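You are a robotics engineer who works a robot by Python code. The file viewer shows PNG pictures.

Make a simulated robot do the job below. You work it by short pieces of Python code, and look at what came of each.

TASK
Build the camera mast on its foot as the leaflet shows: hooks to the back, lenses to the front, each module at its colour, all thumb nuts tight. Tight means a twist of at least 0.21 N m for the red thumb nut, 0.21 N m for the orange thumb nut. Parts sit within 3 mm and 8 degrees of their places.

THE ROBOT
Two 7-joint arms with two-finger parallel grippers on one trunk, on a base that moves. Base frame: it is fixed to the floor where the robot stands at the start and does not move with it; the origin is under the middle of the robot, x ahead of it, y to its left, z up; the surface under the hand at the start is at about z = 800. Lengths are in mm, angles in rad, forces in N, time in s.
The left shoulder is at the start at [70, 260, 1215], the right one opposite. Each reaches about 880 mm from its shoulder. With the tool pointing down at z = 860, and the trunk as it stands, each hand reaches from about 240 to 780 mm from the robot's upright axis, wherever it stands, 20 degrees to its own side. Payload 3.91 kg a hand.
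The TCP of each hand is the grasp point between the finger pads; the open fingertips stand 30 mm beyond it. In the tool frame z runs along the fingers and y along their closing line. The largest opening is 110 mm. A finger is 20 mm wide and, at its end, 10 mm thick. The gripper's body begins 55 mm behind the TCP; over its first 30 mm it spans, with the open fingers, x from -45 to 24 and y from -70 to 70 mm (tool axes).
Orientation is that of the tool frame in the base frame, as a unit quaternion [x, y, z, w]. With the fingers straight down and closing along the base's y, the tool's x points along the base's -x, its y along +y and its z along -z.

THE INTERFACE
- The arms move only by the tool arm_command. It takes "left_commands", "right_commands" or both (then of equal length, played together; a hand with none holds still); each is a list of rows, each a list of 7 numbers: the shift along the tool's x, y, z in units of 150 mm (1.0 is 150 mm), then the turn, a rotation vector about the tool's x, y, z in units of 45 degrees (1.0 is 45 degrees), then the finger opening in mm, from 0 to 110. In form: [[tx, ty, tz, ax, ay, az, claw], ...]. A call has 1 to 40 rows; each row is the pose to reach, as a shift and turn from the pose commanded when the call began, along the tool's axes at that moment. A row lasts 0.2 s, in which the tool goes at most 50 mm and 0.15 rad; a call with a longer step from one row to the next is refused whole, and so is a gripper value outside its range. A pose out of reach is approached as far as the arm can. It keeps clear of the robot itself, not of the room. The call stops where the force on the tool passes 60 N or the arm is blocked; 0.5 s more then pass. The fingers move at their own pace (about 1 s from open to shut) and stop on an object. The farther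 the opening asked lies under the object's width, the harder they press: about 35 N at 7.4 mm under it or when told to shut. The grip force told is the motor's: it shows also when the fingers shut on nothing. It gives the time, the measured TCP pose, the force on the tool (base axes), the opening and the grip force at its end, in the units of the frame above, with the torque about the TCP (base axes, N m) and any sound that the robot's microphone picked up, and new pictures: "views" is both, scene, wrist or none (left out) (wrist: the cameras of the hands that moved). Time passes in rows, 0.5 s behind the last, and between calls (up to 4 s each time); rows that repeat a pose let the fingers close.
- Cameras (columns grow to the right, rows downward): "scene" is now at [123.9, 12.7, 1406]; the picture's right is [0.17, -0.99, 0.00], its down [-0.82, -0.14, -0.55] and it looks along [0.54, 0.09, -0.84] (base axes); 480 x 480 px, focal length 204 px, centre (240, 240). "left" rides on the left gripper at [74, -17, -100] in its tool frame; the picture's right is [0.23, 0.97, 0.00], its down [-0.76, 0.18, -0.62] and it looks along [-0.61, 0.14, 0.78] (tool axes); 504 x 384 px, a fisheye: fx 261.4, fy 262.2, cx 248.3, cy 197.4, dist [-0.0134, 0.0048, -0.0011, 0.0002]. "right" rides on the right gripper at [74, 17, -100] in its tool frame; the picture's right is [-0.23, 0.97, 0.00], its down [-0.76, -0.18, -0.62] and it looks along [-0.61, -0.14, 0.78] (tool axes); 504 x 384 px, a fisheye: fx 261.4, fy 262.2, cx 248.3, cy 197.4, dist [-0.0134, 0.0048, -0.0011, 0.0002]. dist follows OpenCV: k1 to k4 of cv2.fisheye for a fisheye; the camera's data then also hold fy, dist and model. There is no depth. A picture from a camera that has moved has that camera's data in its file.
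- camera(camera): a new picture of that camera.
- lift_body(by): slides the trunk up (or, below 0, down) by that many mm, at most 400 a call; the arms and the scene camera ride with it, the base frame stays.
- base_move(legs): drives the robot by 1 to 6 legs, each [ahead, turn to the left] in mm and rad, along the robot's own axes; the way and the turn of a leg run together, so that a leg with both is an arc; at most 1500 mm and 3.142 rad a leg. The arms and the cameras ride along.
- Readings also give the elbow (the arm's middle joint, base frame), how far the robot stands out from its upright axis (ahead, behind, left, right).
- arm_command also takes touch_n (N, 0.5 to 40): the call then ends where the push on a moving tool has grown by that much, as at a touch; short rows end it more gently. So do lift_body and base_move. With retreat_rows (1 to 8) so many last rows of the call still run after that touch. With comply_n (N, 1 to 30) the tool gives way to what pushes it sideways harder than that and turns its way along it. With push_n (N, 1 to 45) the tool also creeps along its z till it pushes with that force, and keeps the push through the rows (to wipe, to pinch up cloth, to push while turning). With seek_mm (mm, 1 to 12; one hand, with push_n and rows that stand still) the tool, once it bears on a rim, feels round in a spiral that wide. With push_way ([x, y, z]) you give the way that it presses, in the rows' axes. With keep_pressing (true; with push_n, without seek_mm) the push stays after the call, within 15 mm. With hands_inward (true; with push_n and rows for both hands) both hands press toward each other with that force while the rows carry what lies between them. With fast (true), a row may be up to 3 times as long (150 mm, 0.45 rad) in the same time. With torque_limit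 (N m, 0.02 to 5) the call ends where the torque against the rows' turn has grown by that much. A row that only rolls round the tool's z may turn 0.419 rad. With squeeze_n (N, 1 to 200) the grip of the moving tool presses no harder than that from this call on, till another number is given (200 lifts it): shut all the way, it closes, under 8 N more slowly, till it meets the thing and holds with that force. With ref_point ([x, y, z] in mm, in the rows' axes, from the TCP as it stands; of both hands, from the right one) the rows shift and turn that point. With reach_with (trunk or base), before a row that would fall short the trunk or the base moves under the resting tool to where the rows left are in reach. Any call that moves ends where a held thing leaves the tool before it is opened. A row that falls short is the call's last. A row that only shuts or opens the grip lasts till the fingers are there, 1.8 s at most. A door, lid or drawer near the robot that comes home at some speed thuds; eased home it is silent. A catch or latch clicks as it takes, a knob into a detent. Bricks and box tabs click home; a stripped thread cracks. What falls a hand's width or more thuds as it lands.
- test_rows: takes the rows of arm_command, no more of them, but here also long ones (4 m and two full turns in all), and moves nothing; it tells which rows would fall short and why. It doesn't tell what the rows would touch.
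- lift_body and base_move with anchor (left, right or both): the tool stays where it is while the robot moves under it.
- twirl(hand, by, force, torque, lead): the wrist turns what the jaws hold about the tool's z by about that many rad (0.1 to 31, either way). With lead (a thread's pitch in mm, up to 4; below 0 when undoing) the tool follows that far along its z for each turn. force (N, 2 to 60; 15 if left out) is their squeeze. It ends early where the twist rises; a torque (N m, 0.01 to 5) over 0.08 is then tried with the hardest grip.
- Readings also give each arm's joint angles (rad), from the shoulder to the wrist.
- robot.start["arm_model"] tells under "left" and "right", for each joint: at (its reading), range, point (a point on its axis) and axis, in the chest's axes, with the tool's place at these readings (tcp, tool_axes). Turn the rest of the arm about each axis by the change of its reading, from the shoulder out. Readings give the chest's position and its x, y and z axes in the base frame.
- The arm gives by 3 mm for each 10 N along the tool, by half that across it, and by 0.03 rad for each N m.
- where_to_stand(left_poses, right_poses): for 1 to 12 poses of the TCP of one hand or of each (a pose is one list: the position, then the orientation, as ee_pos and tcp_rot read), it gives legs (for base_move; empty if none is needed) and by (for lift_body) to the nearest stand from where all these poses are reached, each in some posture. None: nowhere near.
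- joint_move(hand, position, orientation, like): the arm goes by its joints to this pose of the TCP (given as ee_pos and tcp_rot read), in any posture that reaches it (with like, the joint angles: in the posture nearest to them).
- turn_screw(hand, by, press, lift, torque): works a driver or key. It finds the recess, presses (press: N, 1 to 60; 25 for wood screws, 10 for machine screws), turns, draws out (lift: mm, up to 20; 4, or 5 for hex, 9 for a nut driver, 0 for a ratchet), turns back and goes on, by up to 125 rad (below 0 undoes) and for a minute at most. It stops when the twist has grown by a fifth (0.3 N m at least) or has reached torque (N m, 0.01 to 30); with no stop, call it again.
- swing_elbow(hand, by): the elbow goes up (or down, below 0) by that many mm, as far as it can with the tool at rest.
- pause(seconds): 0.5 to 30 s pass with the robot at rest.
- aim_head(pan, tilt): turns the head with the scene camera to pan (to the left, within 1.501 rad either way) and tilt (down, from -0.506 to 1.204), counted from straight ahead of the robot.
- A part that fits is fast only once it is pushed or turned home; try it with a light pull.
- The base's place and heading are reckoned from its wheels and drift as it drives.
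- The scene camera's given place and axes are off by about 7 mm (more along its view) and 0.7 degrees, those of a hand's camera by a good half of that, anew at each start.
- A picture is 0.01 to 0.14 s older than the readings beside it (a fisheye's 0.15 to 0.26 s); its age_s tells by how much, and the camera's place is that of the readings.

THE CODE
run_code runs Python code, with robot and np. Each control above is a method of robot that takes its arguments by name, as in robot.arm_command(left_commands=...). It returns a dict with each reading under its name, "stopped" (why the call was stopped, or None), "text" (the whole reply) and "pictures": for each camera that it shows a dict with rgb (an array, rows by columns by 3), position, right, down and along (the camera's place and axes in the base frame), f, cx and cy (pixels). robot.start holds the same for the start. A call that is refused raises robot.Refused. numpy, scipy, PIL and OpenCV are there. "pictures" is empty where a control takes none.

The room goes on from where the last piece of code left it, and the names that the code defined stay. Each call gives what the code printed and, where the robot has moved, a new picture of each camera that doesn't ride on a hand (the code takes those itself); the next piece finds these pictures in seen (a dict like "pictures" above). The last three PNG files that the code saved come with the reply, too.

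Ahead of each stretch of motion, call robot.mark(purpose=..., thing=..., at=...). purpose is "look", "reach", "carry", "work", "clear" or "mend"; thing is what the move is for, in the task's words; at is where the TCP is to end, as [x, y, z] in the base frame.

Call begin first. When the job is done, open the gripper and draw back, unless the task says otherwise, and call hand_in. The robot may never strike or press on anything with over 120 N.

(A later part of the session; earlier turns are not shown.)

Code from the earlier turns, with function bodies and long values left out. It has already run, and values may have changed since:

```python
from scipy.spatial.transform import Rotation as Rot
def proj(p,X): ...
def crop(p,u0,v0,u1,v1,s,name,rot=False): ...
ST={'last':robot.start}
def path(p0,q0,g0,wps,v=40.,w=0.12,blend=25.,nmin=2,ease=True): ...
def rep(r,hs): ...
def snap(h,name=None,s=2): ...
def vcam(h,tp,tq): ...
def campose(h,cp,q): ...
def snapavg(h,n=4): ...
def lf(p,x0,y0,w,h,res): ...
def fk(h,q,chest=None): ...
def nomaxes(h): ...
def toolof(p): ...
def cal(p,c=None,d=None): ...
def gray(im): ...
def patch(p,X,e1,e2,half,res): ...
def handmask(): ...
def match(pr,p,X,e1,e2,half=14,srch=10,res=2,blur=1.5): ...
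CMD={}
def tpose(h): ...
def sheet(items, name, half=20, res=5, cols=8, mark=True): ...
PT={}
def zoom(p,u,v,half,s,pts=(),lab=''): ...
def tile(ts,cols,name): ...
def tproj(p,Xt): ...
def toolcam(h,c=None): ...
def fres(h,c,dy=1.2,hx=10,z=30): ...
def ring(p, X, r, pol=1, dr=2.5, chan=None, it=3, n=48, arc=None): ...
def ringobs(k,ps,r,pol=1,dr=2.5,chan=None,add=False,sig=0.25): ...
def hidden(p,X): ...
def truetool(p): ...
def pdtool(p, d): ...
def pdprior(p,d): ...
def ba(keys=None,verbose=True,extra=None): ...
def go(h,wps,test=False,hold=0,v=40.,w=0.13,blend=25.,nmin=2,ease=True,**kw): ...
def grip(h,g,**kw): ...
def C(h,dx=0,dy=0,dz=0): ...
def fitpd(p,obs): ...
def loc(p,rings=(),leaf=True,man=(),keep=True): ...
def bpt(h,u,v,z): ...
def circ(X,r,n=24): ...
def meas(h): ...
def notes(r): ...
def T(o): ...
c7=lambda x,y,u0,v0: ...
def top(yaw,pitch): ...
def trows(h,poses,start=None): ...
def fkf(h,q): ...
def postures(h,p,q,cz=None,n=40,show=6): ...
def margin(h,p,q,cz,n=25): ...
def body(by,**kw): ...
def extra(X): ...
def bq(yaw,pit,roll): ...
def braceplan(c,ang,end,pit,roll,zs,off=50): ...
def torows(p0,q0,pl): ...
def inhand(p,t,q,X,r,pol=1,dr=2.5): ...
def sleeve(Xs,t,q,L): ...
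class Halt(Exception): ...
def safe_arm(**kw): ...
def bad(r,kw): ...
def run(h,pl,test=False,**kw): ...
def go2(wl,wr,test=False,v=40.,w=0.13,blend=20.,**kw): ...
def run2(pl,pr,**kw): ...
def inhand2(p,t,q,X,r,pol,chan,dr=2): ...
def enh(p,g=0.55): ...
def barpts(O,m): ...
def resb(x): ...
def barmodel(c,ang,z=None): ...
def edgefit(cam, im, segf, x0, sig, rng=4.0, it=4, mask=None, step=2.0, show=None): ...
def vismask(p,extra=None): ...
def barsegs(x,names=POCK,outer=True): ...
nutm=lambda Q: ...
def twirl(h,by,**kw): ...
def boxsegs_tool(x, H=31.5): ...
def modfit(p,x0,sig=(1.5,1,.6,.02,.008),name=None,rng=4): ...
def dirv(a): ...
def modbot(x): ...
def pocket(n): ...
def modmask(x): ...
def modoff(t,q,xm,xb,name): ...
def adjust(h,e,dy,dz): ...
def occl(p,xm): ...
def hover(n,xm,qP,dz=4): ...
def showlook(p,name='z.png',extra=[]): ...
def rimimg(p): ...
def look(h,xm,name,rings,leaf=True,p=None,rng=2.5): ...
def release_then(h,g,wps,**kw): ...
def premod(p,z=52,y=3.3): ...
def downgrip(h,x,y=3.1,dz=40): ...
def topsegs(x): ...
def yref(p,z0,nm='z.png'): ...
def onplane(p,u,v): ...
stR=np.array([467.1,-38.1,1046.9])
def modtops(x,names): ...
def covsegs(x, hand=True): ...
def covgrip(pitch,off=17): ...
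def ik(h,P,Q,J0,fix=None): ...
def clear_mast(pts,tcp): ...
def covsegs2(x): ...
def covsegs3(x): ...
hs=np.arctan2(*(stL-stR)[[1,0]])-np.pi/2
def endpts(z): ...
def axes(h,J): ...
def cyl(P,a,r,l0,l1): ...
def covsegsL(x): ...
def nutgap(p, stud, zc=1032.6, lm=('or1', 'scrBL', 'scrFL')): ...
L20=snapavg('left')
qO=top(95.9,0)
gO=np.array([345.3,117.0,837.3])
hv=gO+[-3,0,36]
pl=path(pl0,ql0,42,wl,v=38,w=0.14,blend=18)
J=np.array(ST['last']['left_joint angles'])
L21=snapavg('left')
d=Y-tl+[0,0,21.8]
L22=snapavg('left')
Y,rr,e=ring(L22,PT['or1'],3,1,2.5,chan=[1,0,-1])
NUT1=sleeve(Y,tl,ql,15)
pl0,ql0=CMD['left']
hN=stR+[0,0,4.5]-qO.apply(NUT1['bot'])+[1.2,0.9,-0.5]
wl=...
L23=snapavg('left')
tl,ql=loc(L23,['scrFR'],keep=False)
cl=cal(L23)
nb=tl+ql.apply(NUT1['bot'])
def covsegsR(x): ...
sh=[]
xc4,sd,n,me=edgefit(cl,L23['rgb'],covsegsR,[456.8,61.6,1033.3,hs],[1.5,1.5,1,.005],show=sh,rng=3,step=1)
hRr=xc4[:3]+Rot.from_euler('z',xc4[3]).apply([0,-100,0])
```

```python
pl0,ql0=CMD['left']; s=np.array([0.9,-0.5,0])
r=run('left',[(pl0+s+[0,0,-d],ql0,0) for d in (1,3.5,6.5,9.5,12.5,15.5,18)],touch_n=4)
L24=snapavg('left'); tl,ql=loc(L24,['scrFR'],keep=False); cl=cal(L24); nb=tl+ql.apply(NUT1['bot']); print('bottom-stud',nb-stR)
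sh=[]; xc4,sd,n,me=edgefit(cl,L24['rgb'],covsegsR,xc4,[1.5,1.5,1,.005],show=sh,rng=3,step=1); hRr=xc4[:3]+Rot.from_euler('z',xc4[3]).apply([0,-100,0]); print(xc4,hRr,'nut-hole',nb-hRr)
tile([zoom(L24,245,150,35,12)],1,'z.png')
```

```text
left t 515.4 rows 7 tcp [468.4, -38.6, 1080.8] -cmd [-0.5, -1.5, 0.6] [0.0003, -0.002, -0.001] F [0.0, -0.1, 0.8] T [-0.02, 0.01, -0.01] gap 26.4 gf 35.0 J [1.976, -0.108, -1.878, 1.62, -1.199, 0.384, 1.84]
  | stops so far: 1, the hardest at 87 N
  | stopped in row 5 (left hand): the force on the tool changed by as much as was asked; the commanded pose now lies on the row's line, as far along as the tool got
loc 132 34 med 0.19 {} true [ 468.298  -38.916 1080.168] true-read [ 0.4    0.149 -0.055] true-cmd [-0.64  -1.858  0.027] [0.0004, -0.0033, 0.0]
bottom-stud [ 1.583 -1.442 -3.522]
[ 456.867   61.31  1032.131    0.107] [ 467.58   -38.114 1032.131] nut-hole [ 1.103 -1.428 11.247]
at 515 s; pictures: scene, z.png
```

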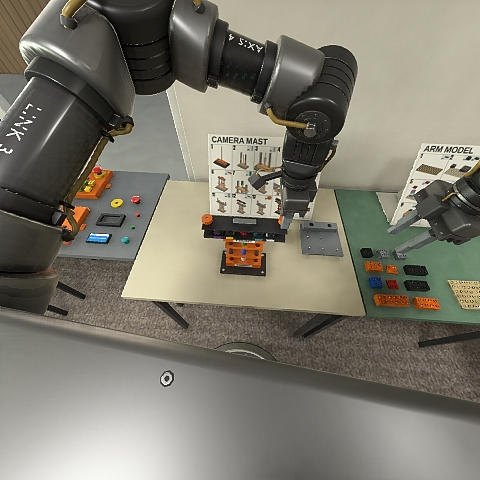

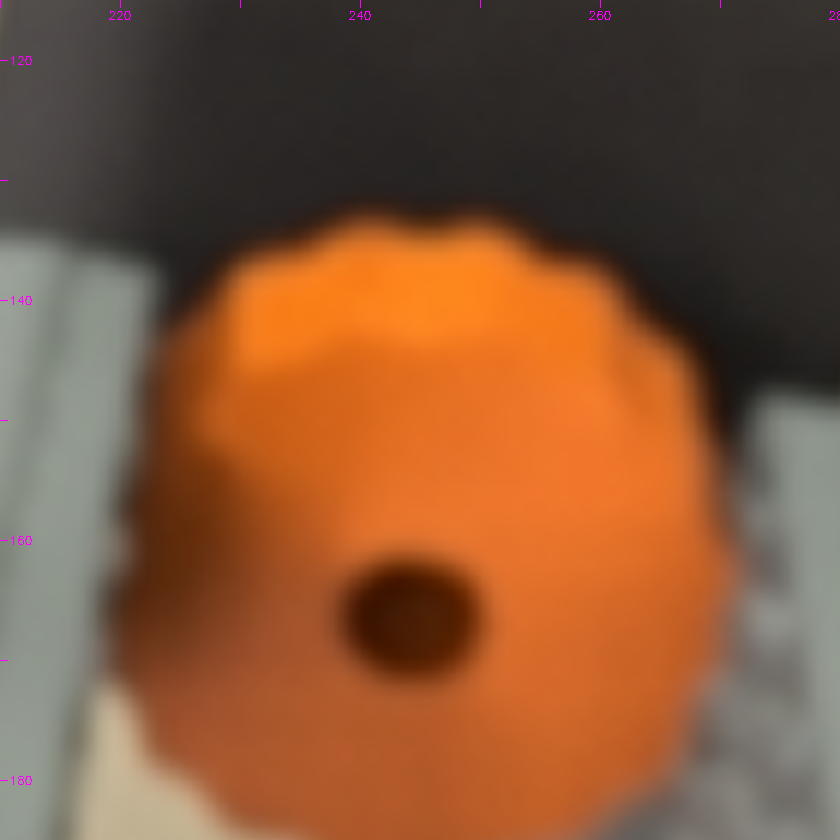

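```python
robot.mark(purpose='work',thing='orange thumb nut',at=C('left',-1,1,-10).tolist())
pl0,ql0=CMD['left']
r=run('left',[(pl0,ql0,0)]*2,push_n=6,seek_mm=2.5); CMD['left']=meas('left')
L25=snapavg('left'); tl,ql=loc(L25,['scrFR'],keep=False); cl=cal(L25); nb=tl+ql.apply(NUT1['bot']); print('bottom-stud',nb-stR)
sh=[]; xc4,sd,n,me=edgefit(cl,L25['rgb'],covsegsR,xc4,[1.5,1.5,1,.005],show=sh,rng=3,step=1); hRr=xc4[:3]+Rot.from_euler('z',xc4[3]).apply([0,-100,0]); print(xc4,hRr,'nut-hole',nb-hRr)
tile([zoom(L25,245,150,35,12)],1,'z.png')
```

```text
left t 533.1 rows 2 tcp [469.0, -37.0, 1073.2] -cmd [-0.5, -1.0, 0.6] [-0.0138, -0.0036, 0.002] F [-1.2, -6.6, 6.4] T [-0.19, 0.04, -0.03] gap 26.4 gf 34.8 J [1.937, -0.087, -1.852, 1.628, -1.222, 0.34, 1.833]
  | the left tool went since the first touch: [0.3, 0.5, -0.1]
  | stops so far: 1, the hardest at 87 N
loc 133 33 med 0.17 {} true [ 468.69   -38.028 1074.088] true-read [ 0.53  -0.309 -0.24 ] true-cmd [-0.342 -1.048  0.93 ] [-0.0011, -0.0011, -0.0132]
bottom-stud [ 2.014 -1.123 -9.588]
[ 457.103   61.384 1033.175    0.115] [ 468.575  -37.955 1033.175] nut-hole [ 0.539 -1.268  4.136]
at 533 s; pictures: scene, z.png
```

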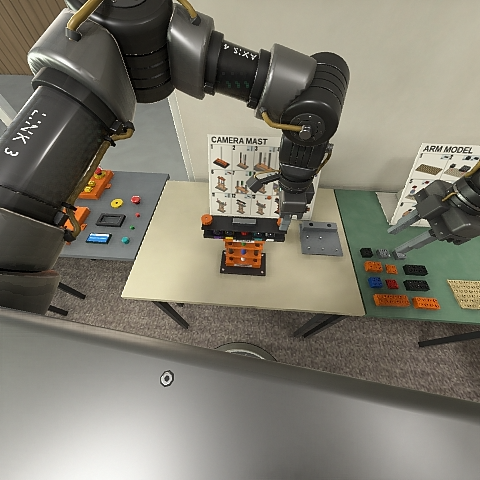

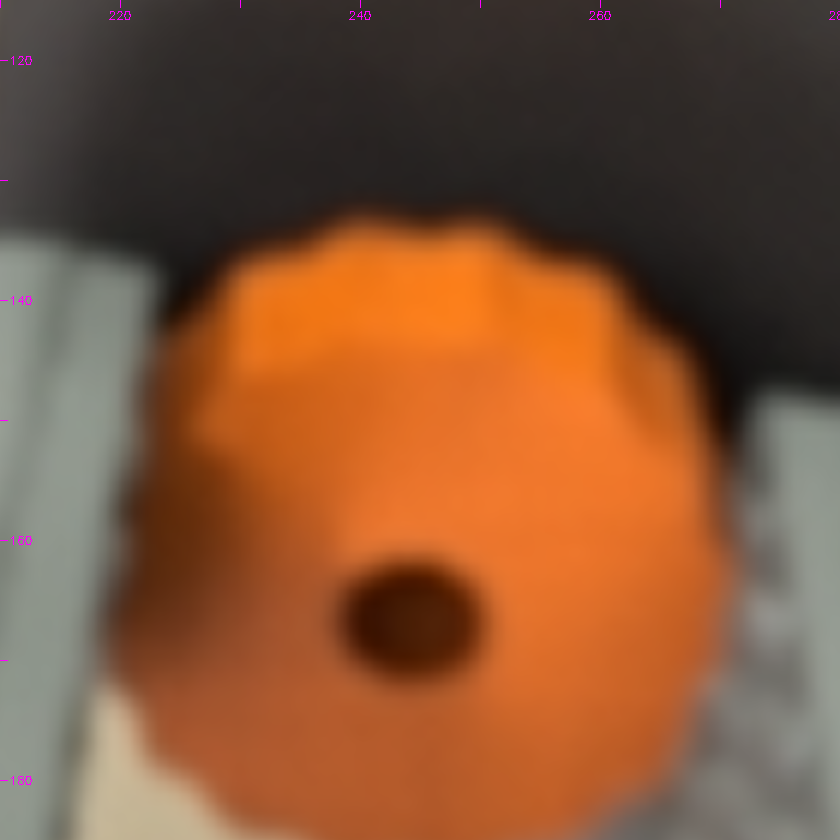

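```python
pl0,ql0=CMD['left']; p1=pl0+[-0.3,-1.3,0]
r=run('left',[(p1,ql0,0)]+[(p1,ql0*Rot.from_rotvec([0,0,a]),0) for a in np.linspace(0,3.0,10)[1:]],push_n=4,torque_limit=0.2); CMD['left']=meas('left')
print(CMD['left'][1].apply([0,0,1]))
L26=snapavg('left'); crop(L26,0,0,504,384,2,'l.png'); tl,ql=loc(L26,['scrFR','scrBR','tb1','tb2'],keep=False); print(tl+ql.apply(NUT1['top']))
```

```text
left t 535.6 rows 10 tcp [469.1, -37.2, 1071.9] -cmd [0.0, 0.0, 0.0] [-0.0004, 0.0052, 0.0009] F [0.2, -5.2, 3.0] T [-0.11, 0.16, 0.03] gap 26.4 gf 35.2 J [2.147, -0.171, -2.166, 1.689, -0.798, 0.485, -1.011]
  | stops so far: 1, the hardest at 87 N
[-0.002 -0.014 -1.   ]
loc 134 10 med 0.17 {'scrFR': 0.4, 'scrBR': 0.1} true [ 468.16   -37.267 1073.417] true-read [-0.163 -0.527 -0.93 ] true-cmd [-0.908 -0.107  1.566] [-0.0035, 0.0029, 0.044]
[ 467.702  -37.079 1051.621]
at 536 s; pictures: scene, l.png
```

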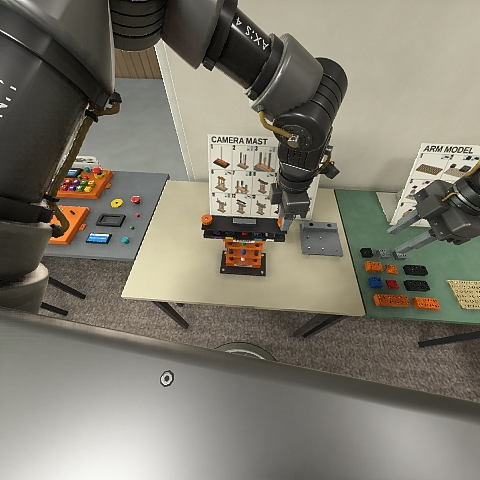

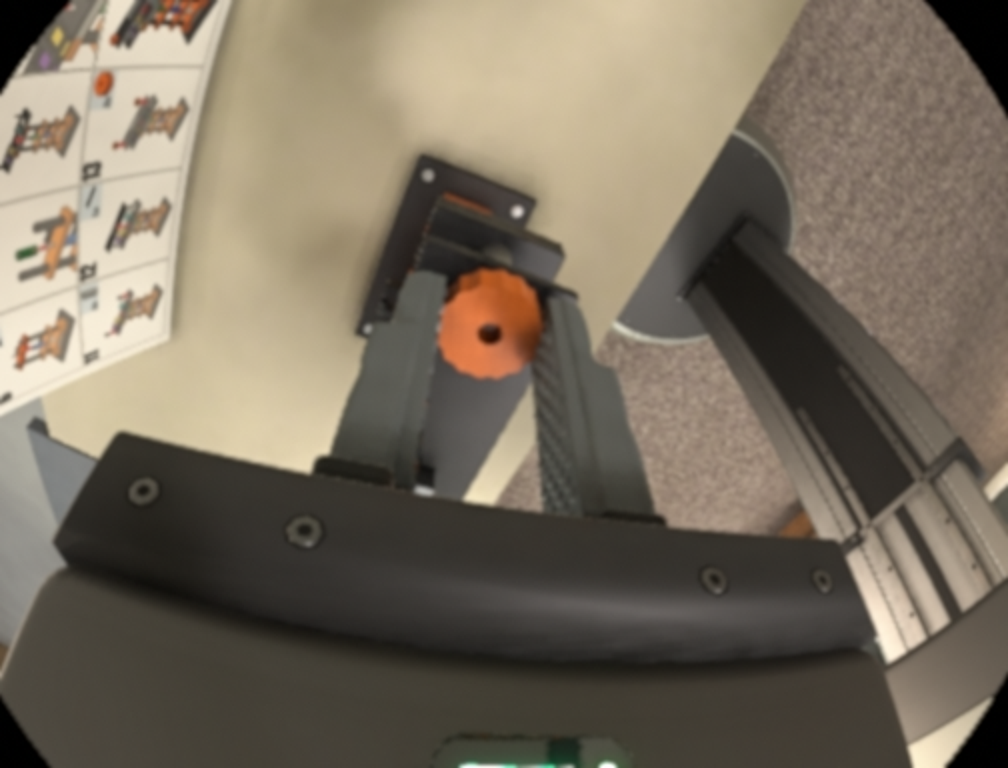

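```python
pl0,ql0=CMD['left']; p1=pl0+[-0.3,-1.3,0.3]; q1=Rot.from_rotvec([0.006,0,0])*ql0
run('left',[(p1,q1,0)]*2)
F=ST['last']['left_contact_force']
if np.hypot(F[0],F[1])<4:
    r=twirl('left',31,force=15,torque=0.27,lead=1.0)
    L27=snapavg('left'); crop(L27,0,0,504,384,2,'l.png'); nutgap(L27,stR,lm=('scrFR','scrBR'))
```

```text
left t 536.2 rows 2 tcp [468.4, -36.6, 1071.7] -cmd [-0.3, 1.8, -0.5] [-0.0035, 0.0002, -0.0024] F [-1.1, -1.9, 2.1] T [-0.24, 0.2, -0.01] gap 26.4 gf 34.7 J [2.147, -0.175, -2.166, 1.686, -0.799, 0.487, -1.014]
  | stops so far: 1, the hardest at 87 N
left t 595.7 tcp [468.8, -37.9, 1069.7] z [-0.012, 0.002, -1.0] x [-0.97, -0.24, 0.01] F [0.2, -1.4, -0.6] T [-0.02, -0.01, -0.02] gap 41.7 J [2.0, -0.126, -1.957, 1.623, -1.107, 0.415, -2.714]
  | stops so far: 1, the hardest at 87 N
  | fingers rolled: 17.279
  | strokes: 7
loc 135 1 med 0.05 {'scrFR': 0.1} true [ 468.367  -38.384 1071.037] true-read [0.218 0.12  0.034] true-cmd [-0.472 -0.459  1.334] [0.0012, 0.0, -0.001]
nut top [ 467.2  -38.3 1051.4] r 2.95 in tool [ 0.    0.38 21.09] ->z 1049.9
at 596 s; pictures: scene, l.png
```

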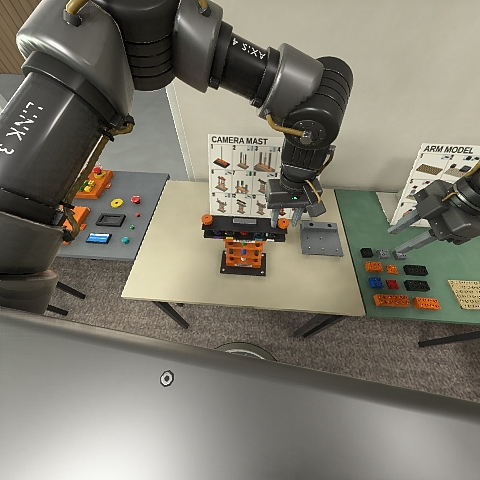

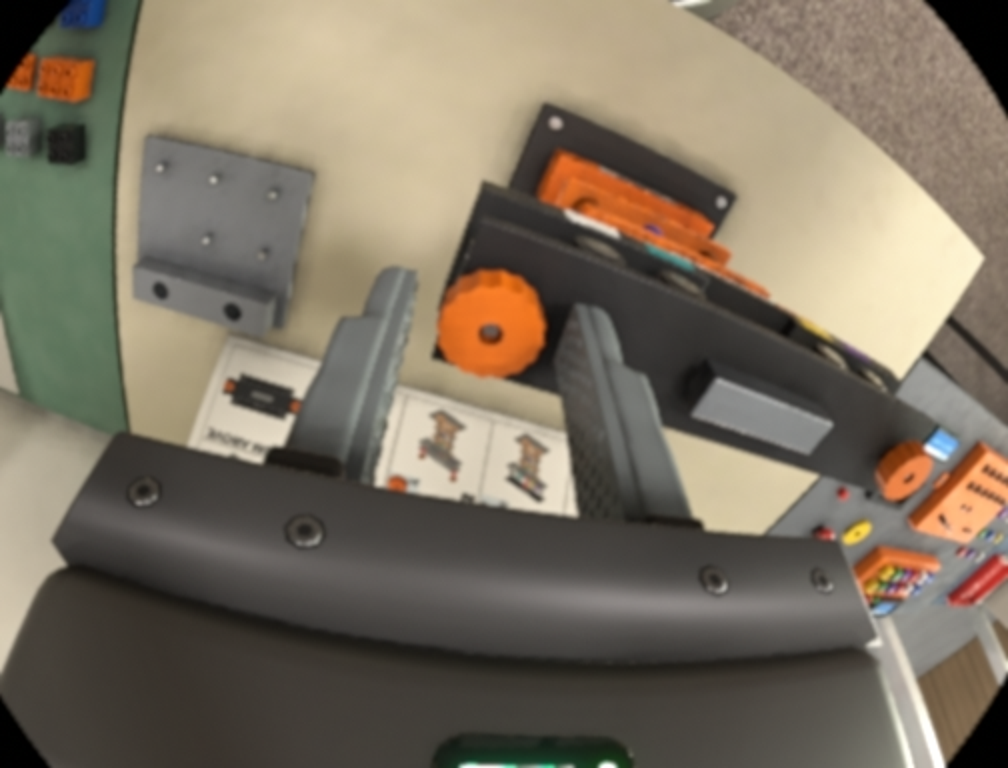

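```python
r=twirl('left',15,force=15,torque=0.27,lead=1.0)
L28=snapavg('left'); crop(L28,0,0,504,384,2,'l.png'); nutgap(L28,stR,lm=('scrFR','scrBR'))
```

```text
left t 641.0 tcp [469.6, -37.3, 1068.1] z [-0.004, -0.002, -1.0] x [0.56, -0.83, -0.0] F [-0.5, -0.5, 0.4] T [-0.01, 0.01, 0.0] gap 42.5 J [1.85, -0.089, -1.74, 1.583, -1.37, 0.279, -0.864]
  | stops so far: 1, the hardest at 87 N
  | fingers rolled: 7.418
  | strokes: 5
  | stopped: the twist at the wrist rose to the torque asked for
loc 136 2 med 0.16 {'scrFR': 0.1, 'scrBR': 0.2} true [ 468.872  -37.984 1068.774] true-read [-0.5   -0.761 -0.12 ] true-cmd [-0.72  -0.674  0.648] [-0.0016, 0.0035, -0.0031]
nut top [ 467.9  -37.3 1047.6] r 3.0 in tool [ 0.   -0.02 19.36] ->z 1049.4
at 641 s; pictures: scene, l.png
```

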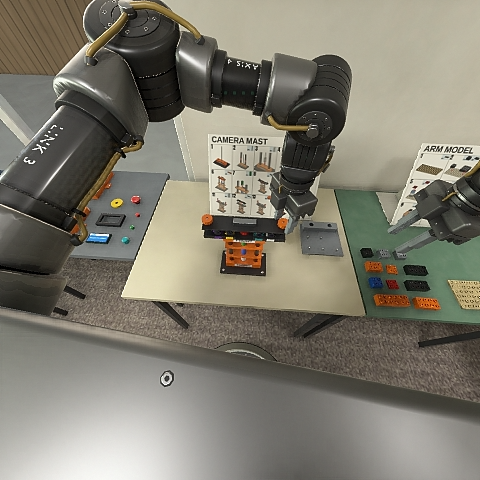

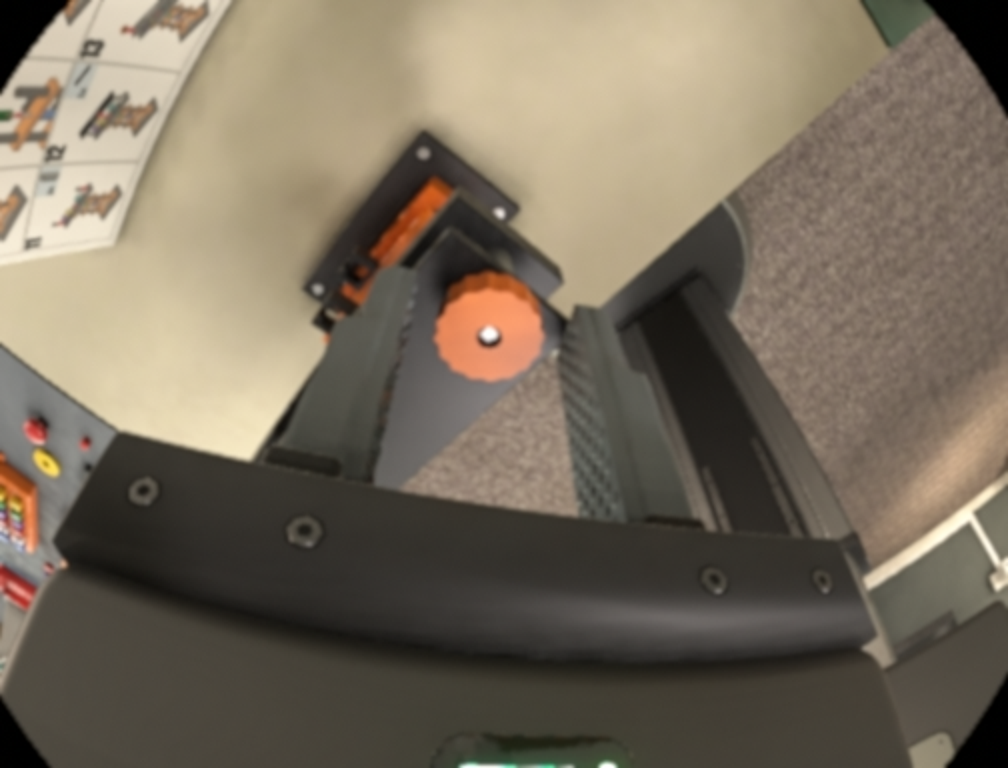

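```python
pl0,ql0=CMD['left']; rest=np.array([385.,300,1110]); qR=top(-70,35)
wl=[(pl0+[0,0,22],None,46,14),(pl0+[-8,30,45],None,50),((410,190,1120),top(-66,20),54),(rest,qR,56)]
robot.mark(purpose='clear',thing='camera mast',at=rest.tolist())
go('left',wl,v=40,blend=18)
L29=snapavg('left',6); crop(L29,0,0,504,384,2,'l.png')
S=snapavg('scene',8); crop(S,185,195,305,305,8,'s.png')
tile([zoom(L20,245,165,20,10,[],'left nut'),zoom(L28,245,165,20,10,[],'right nut'),zoom(L27,450,235,20,10,[],'left nut, side')],3,'z.png')
```

```text
left t 644.5 rows 13 tcp [381.8, 298.3, 1108.0] -cmd [-3.2, -1.7, -2.0] [-0.0028, 0.0006, 0.0092] F [-0.1, 0.3, 0.0] T [0.01, -0.01, -0.01] gap 56.2 gf 0.2 J [1.974, 1.358, -1.787, 2.431, -0.998, 0.244, -1.585]
  | stops so far: 1, the hardest at 87 N
at 645 s; pictures: scene, l.png, s.png, z.png
```

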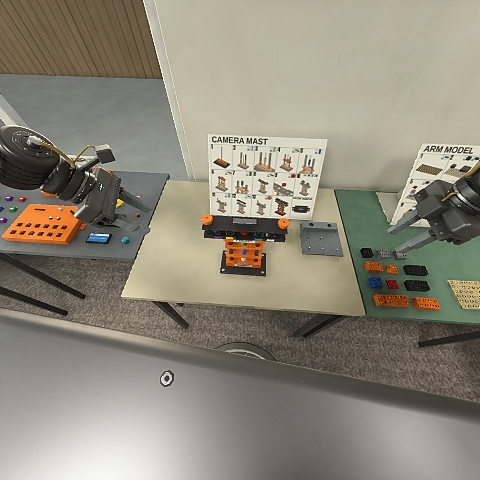

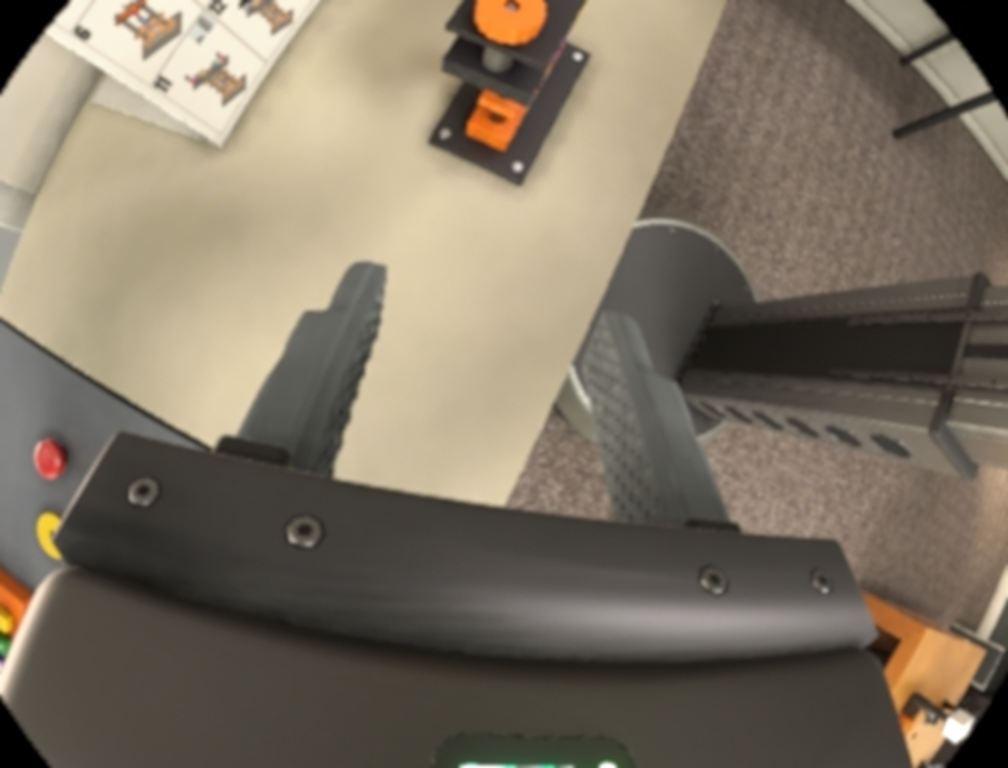

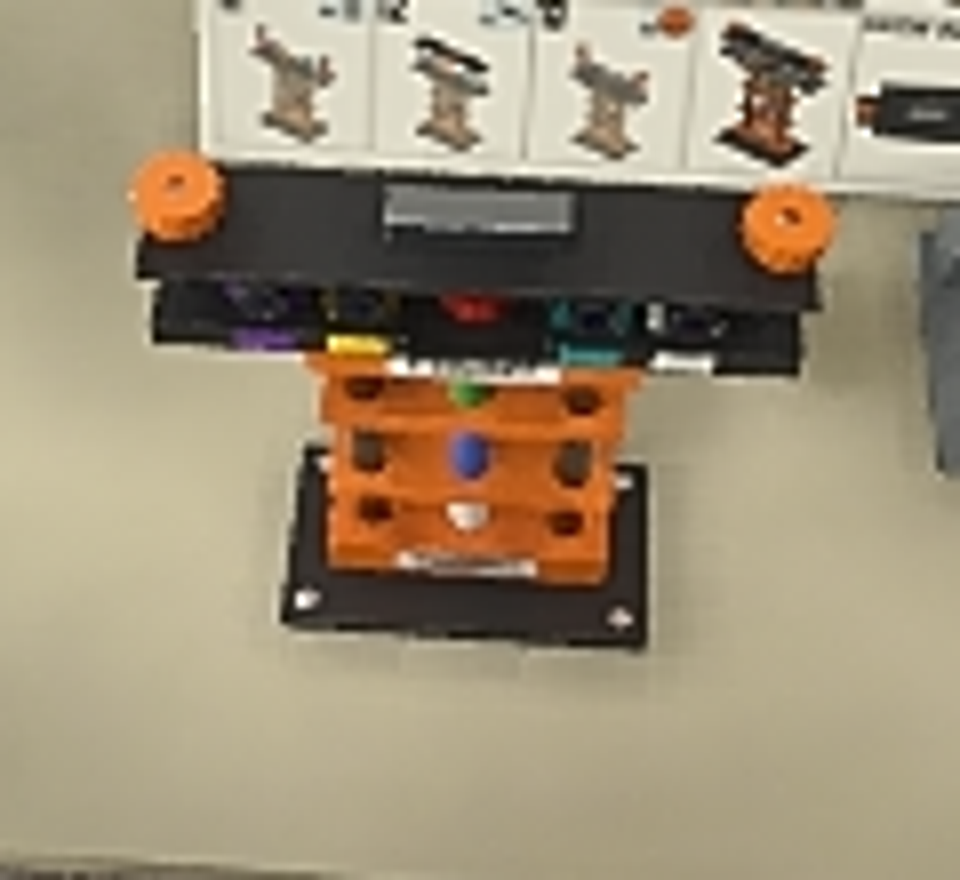

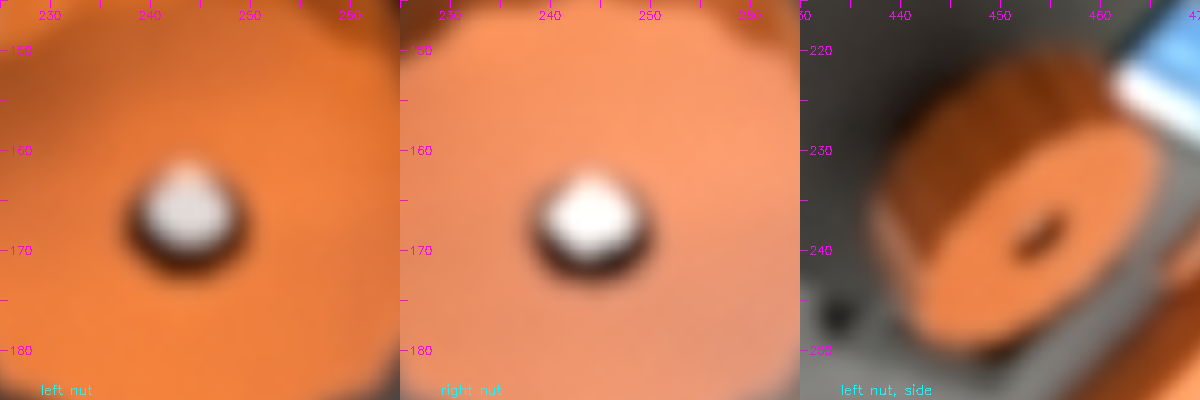

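Request:
hand_in()

```text
Handed in.
```

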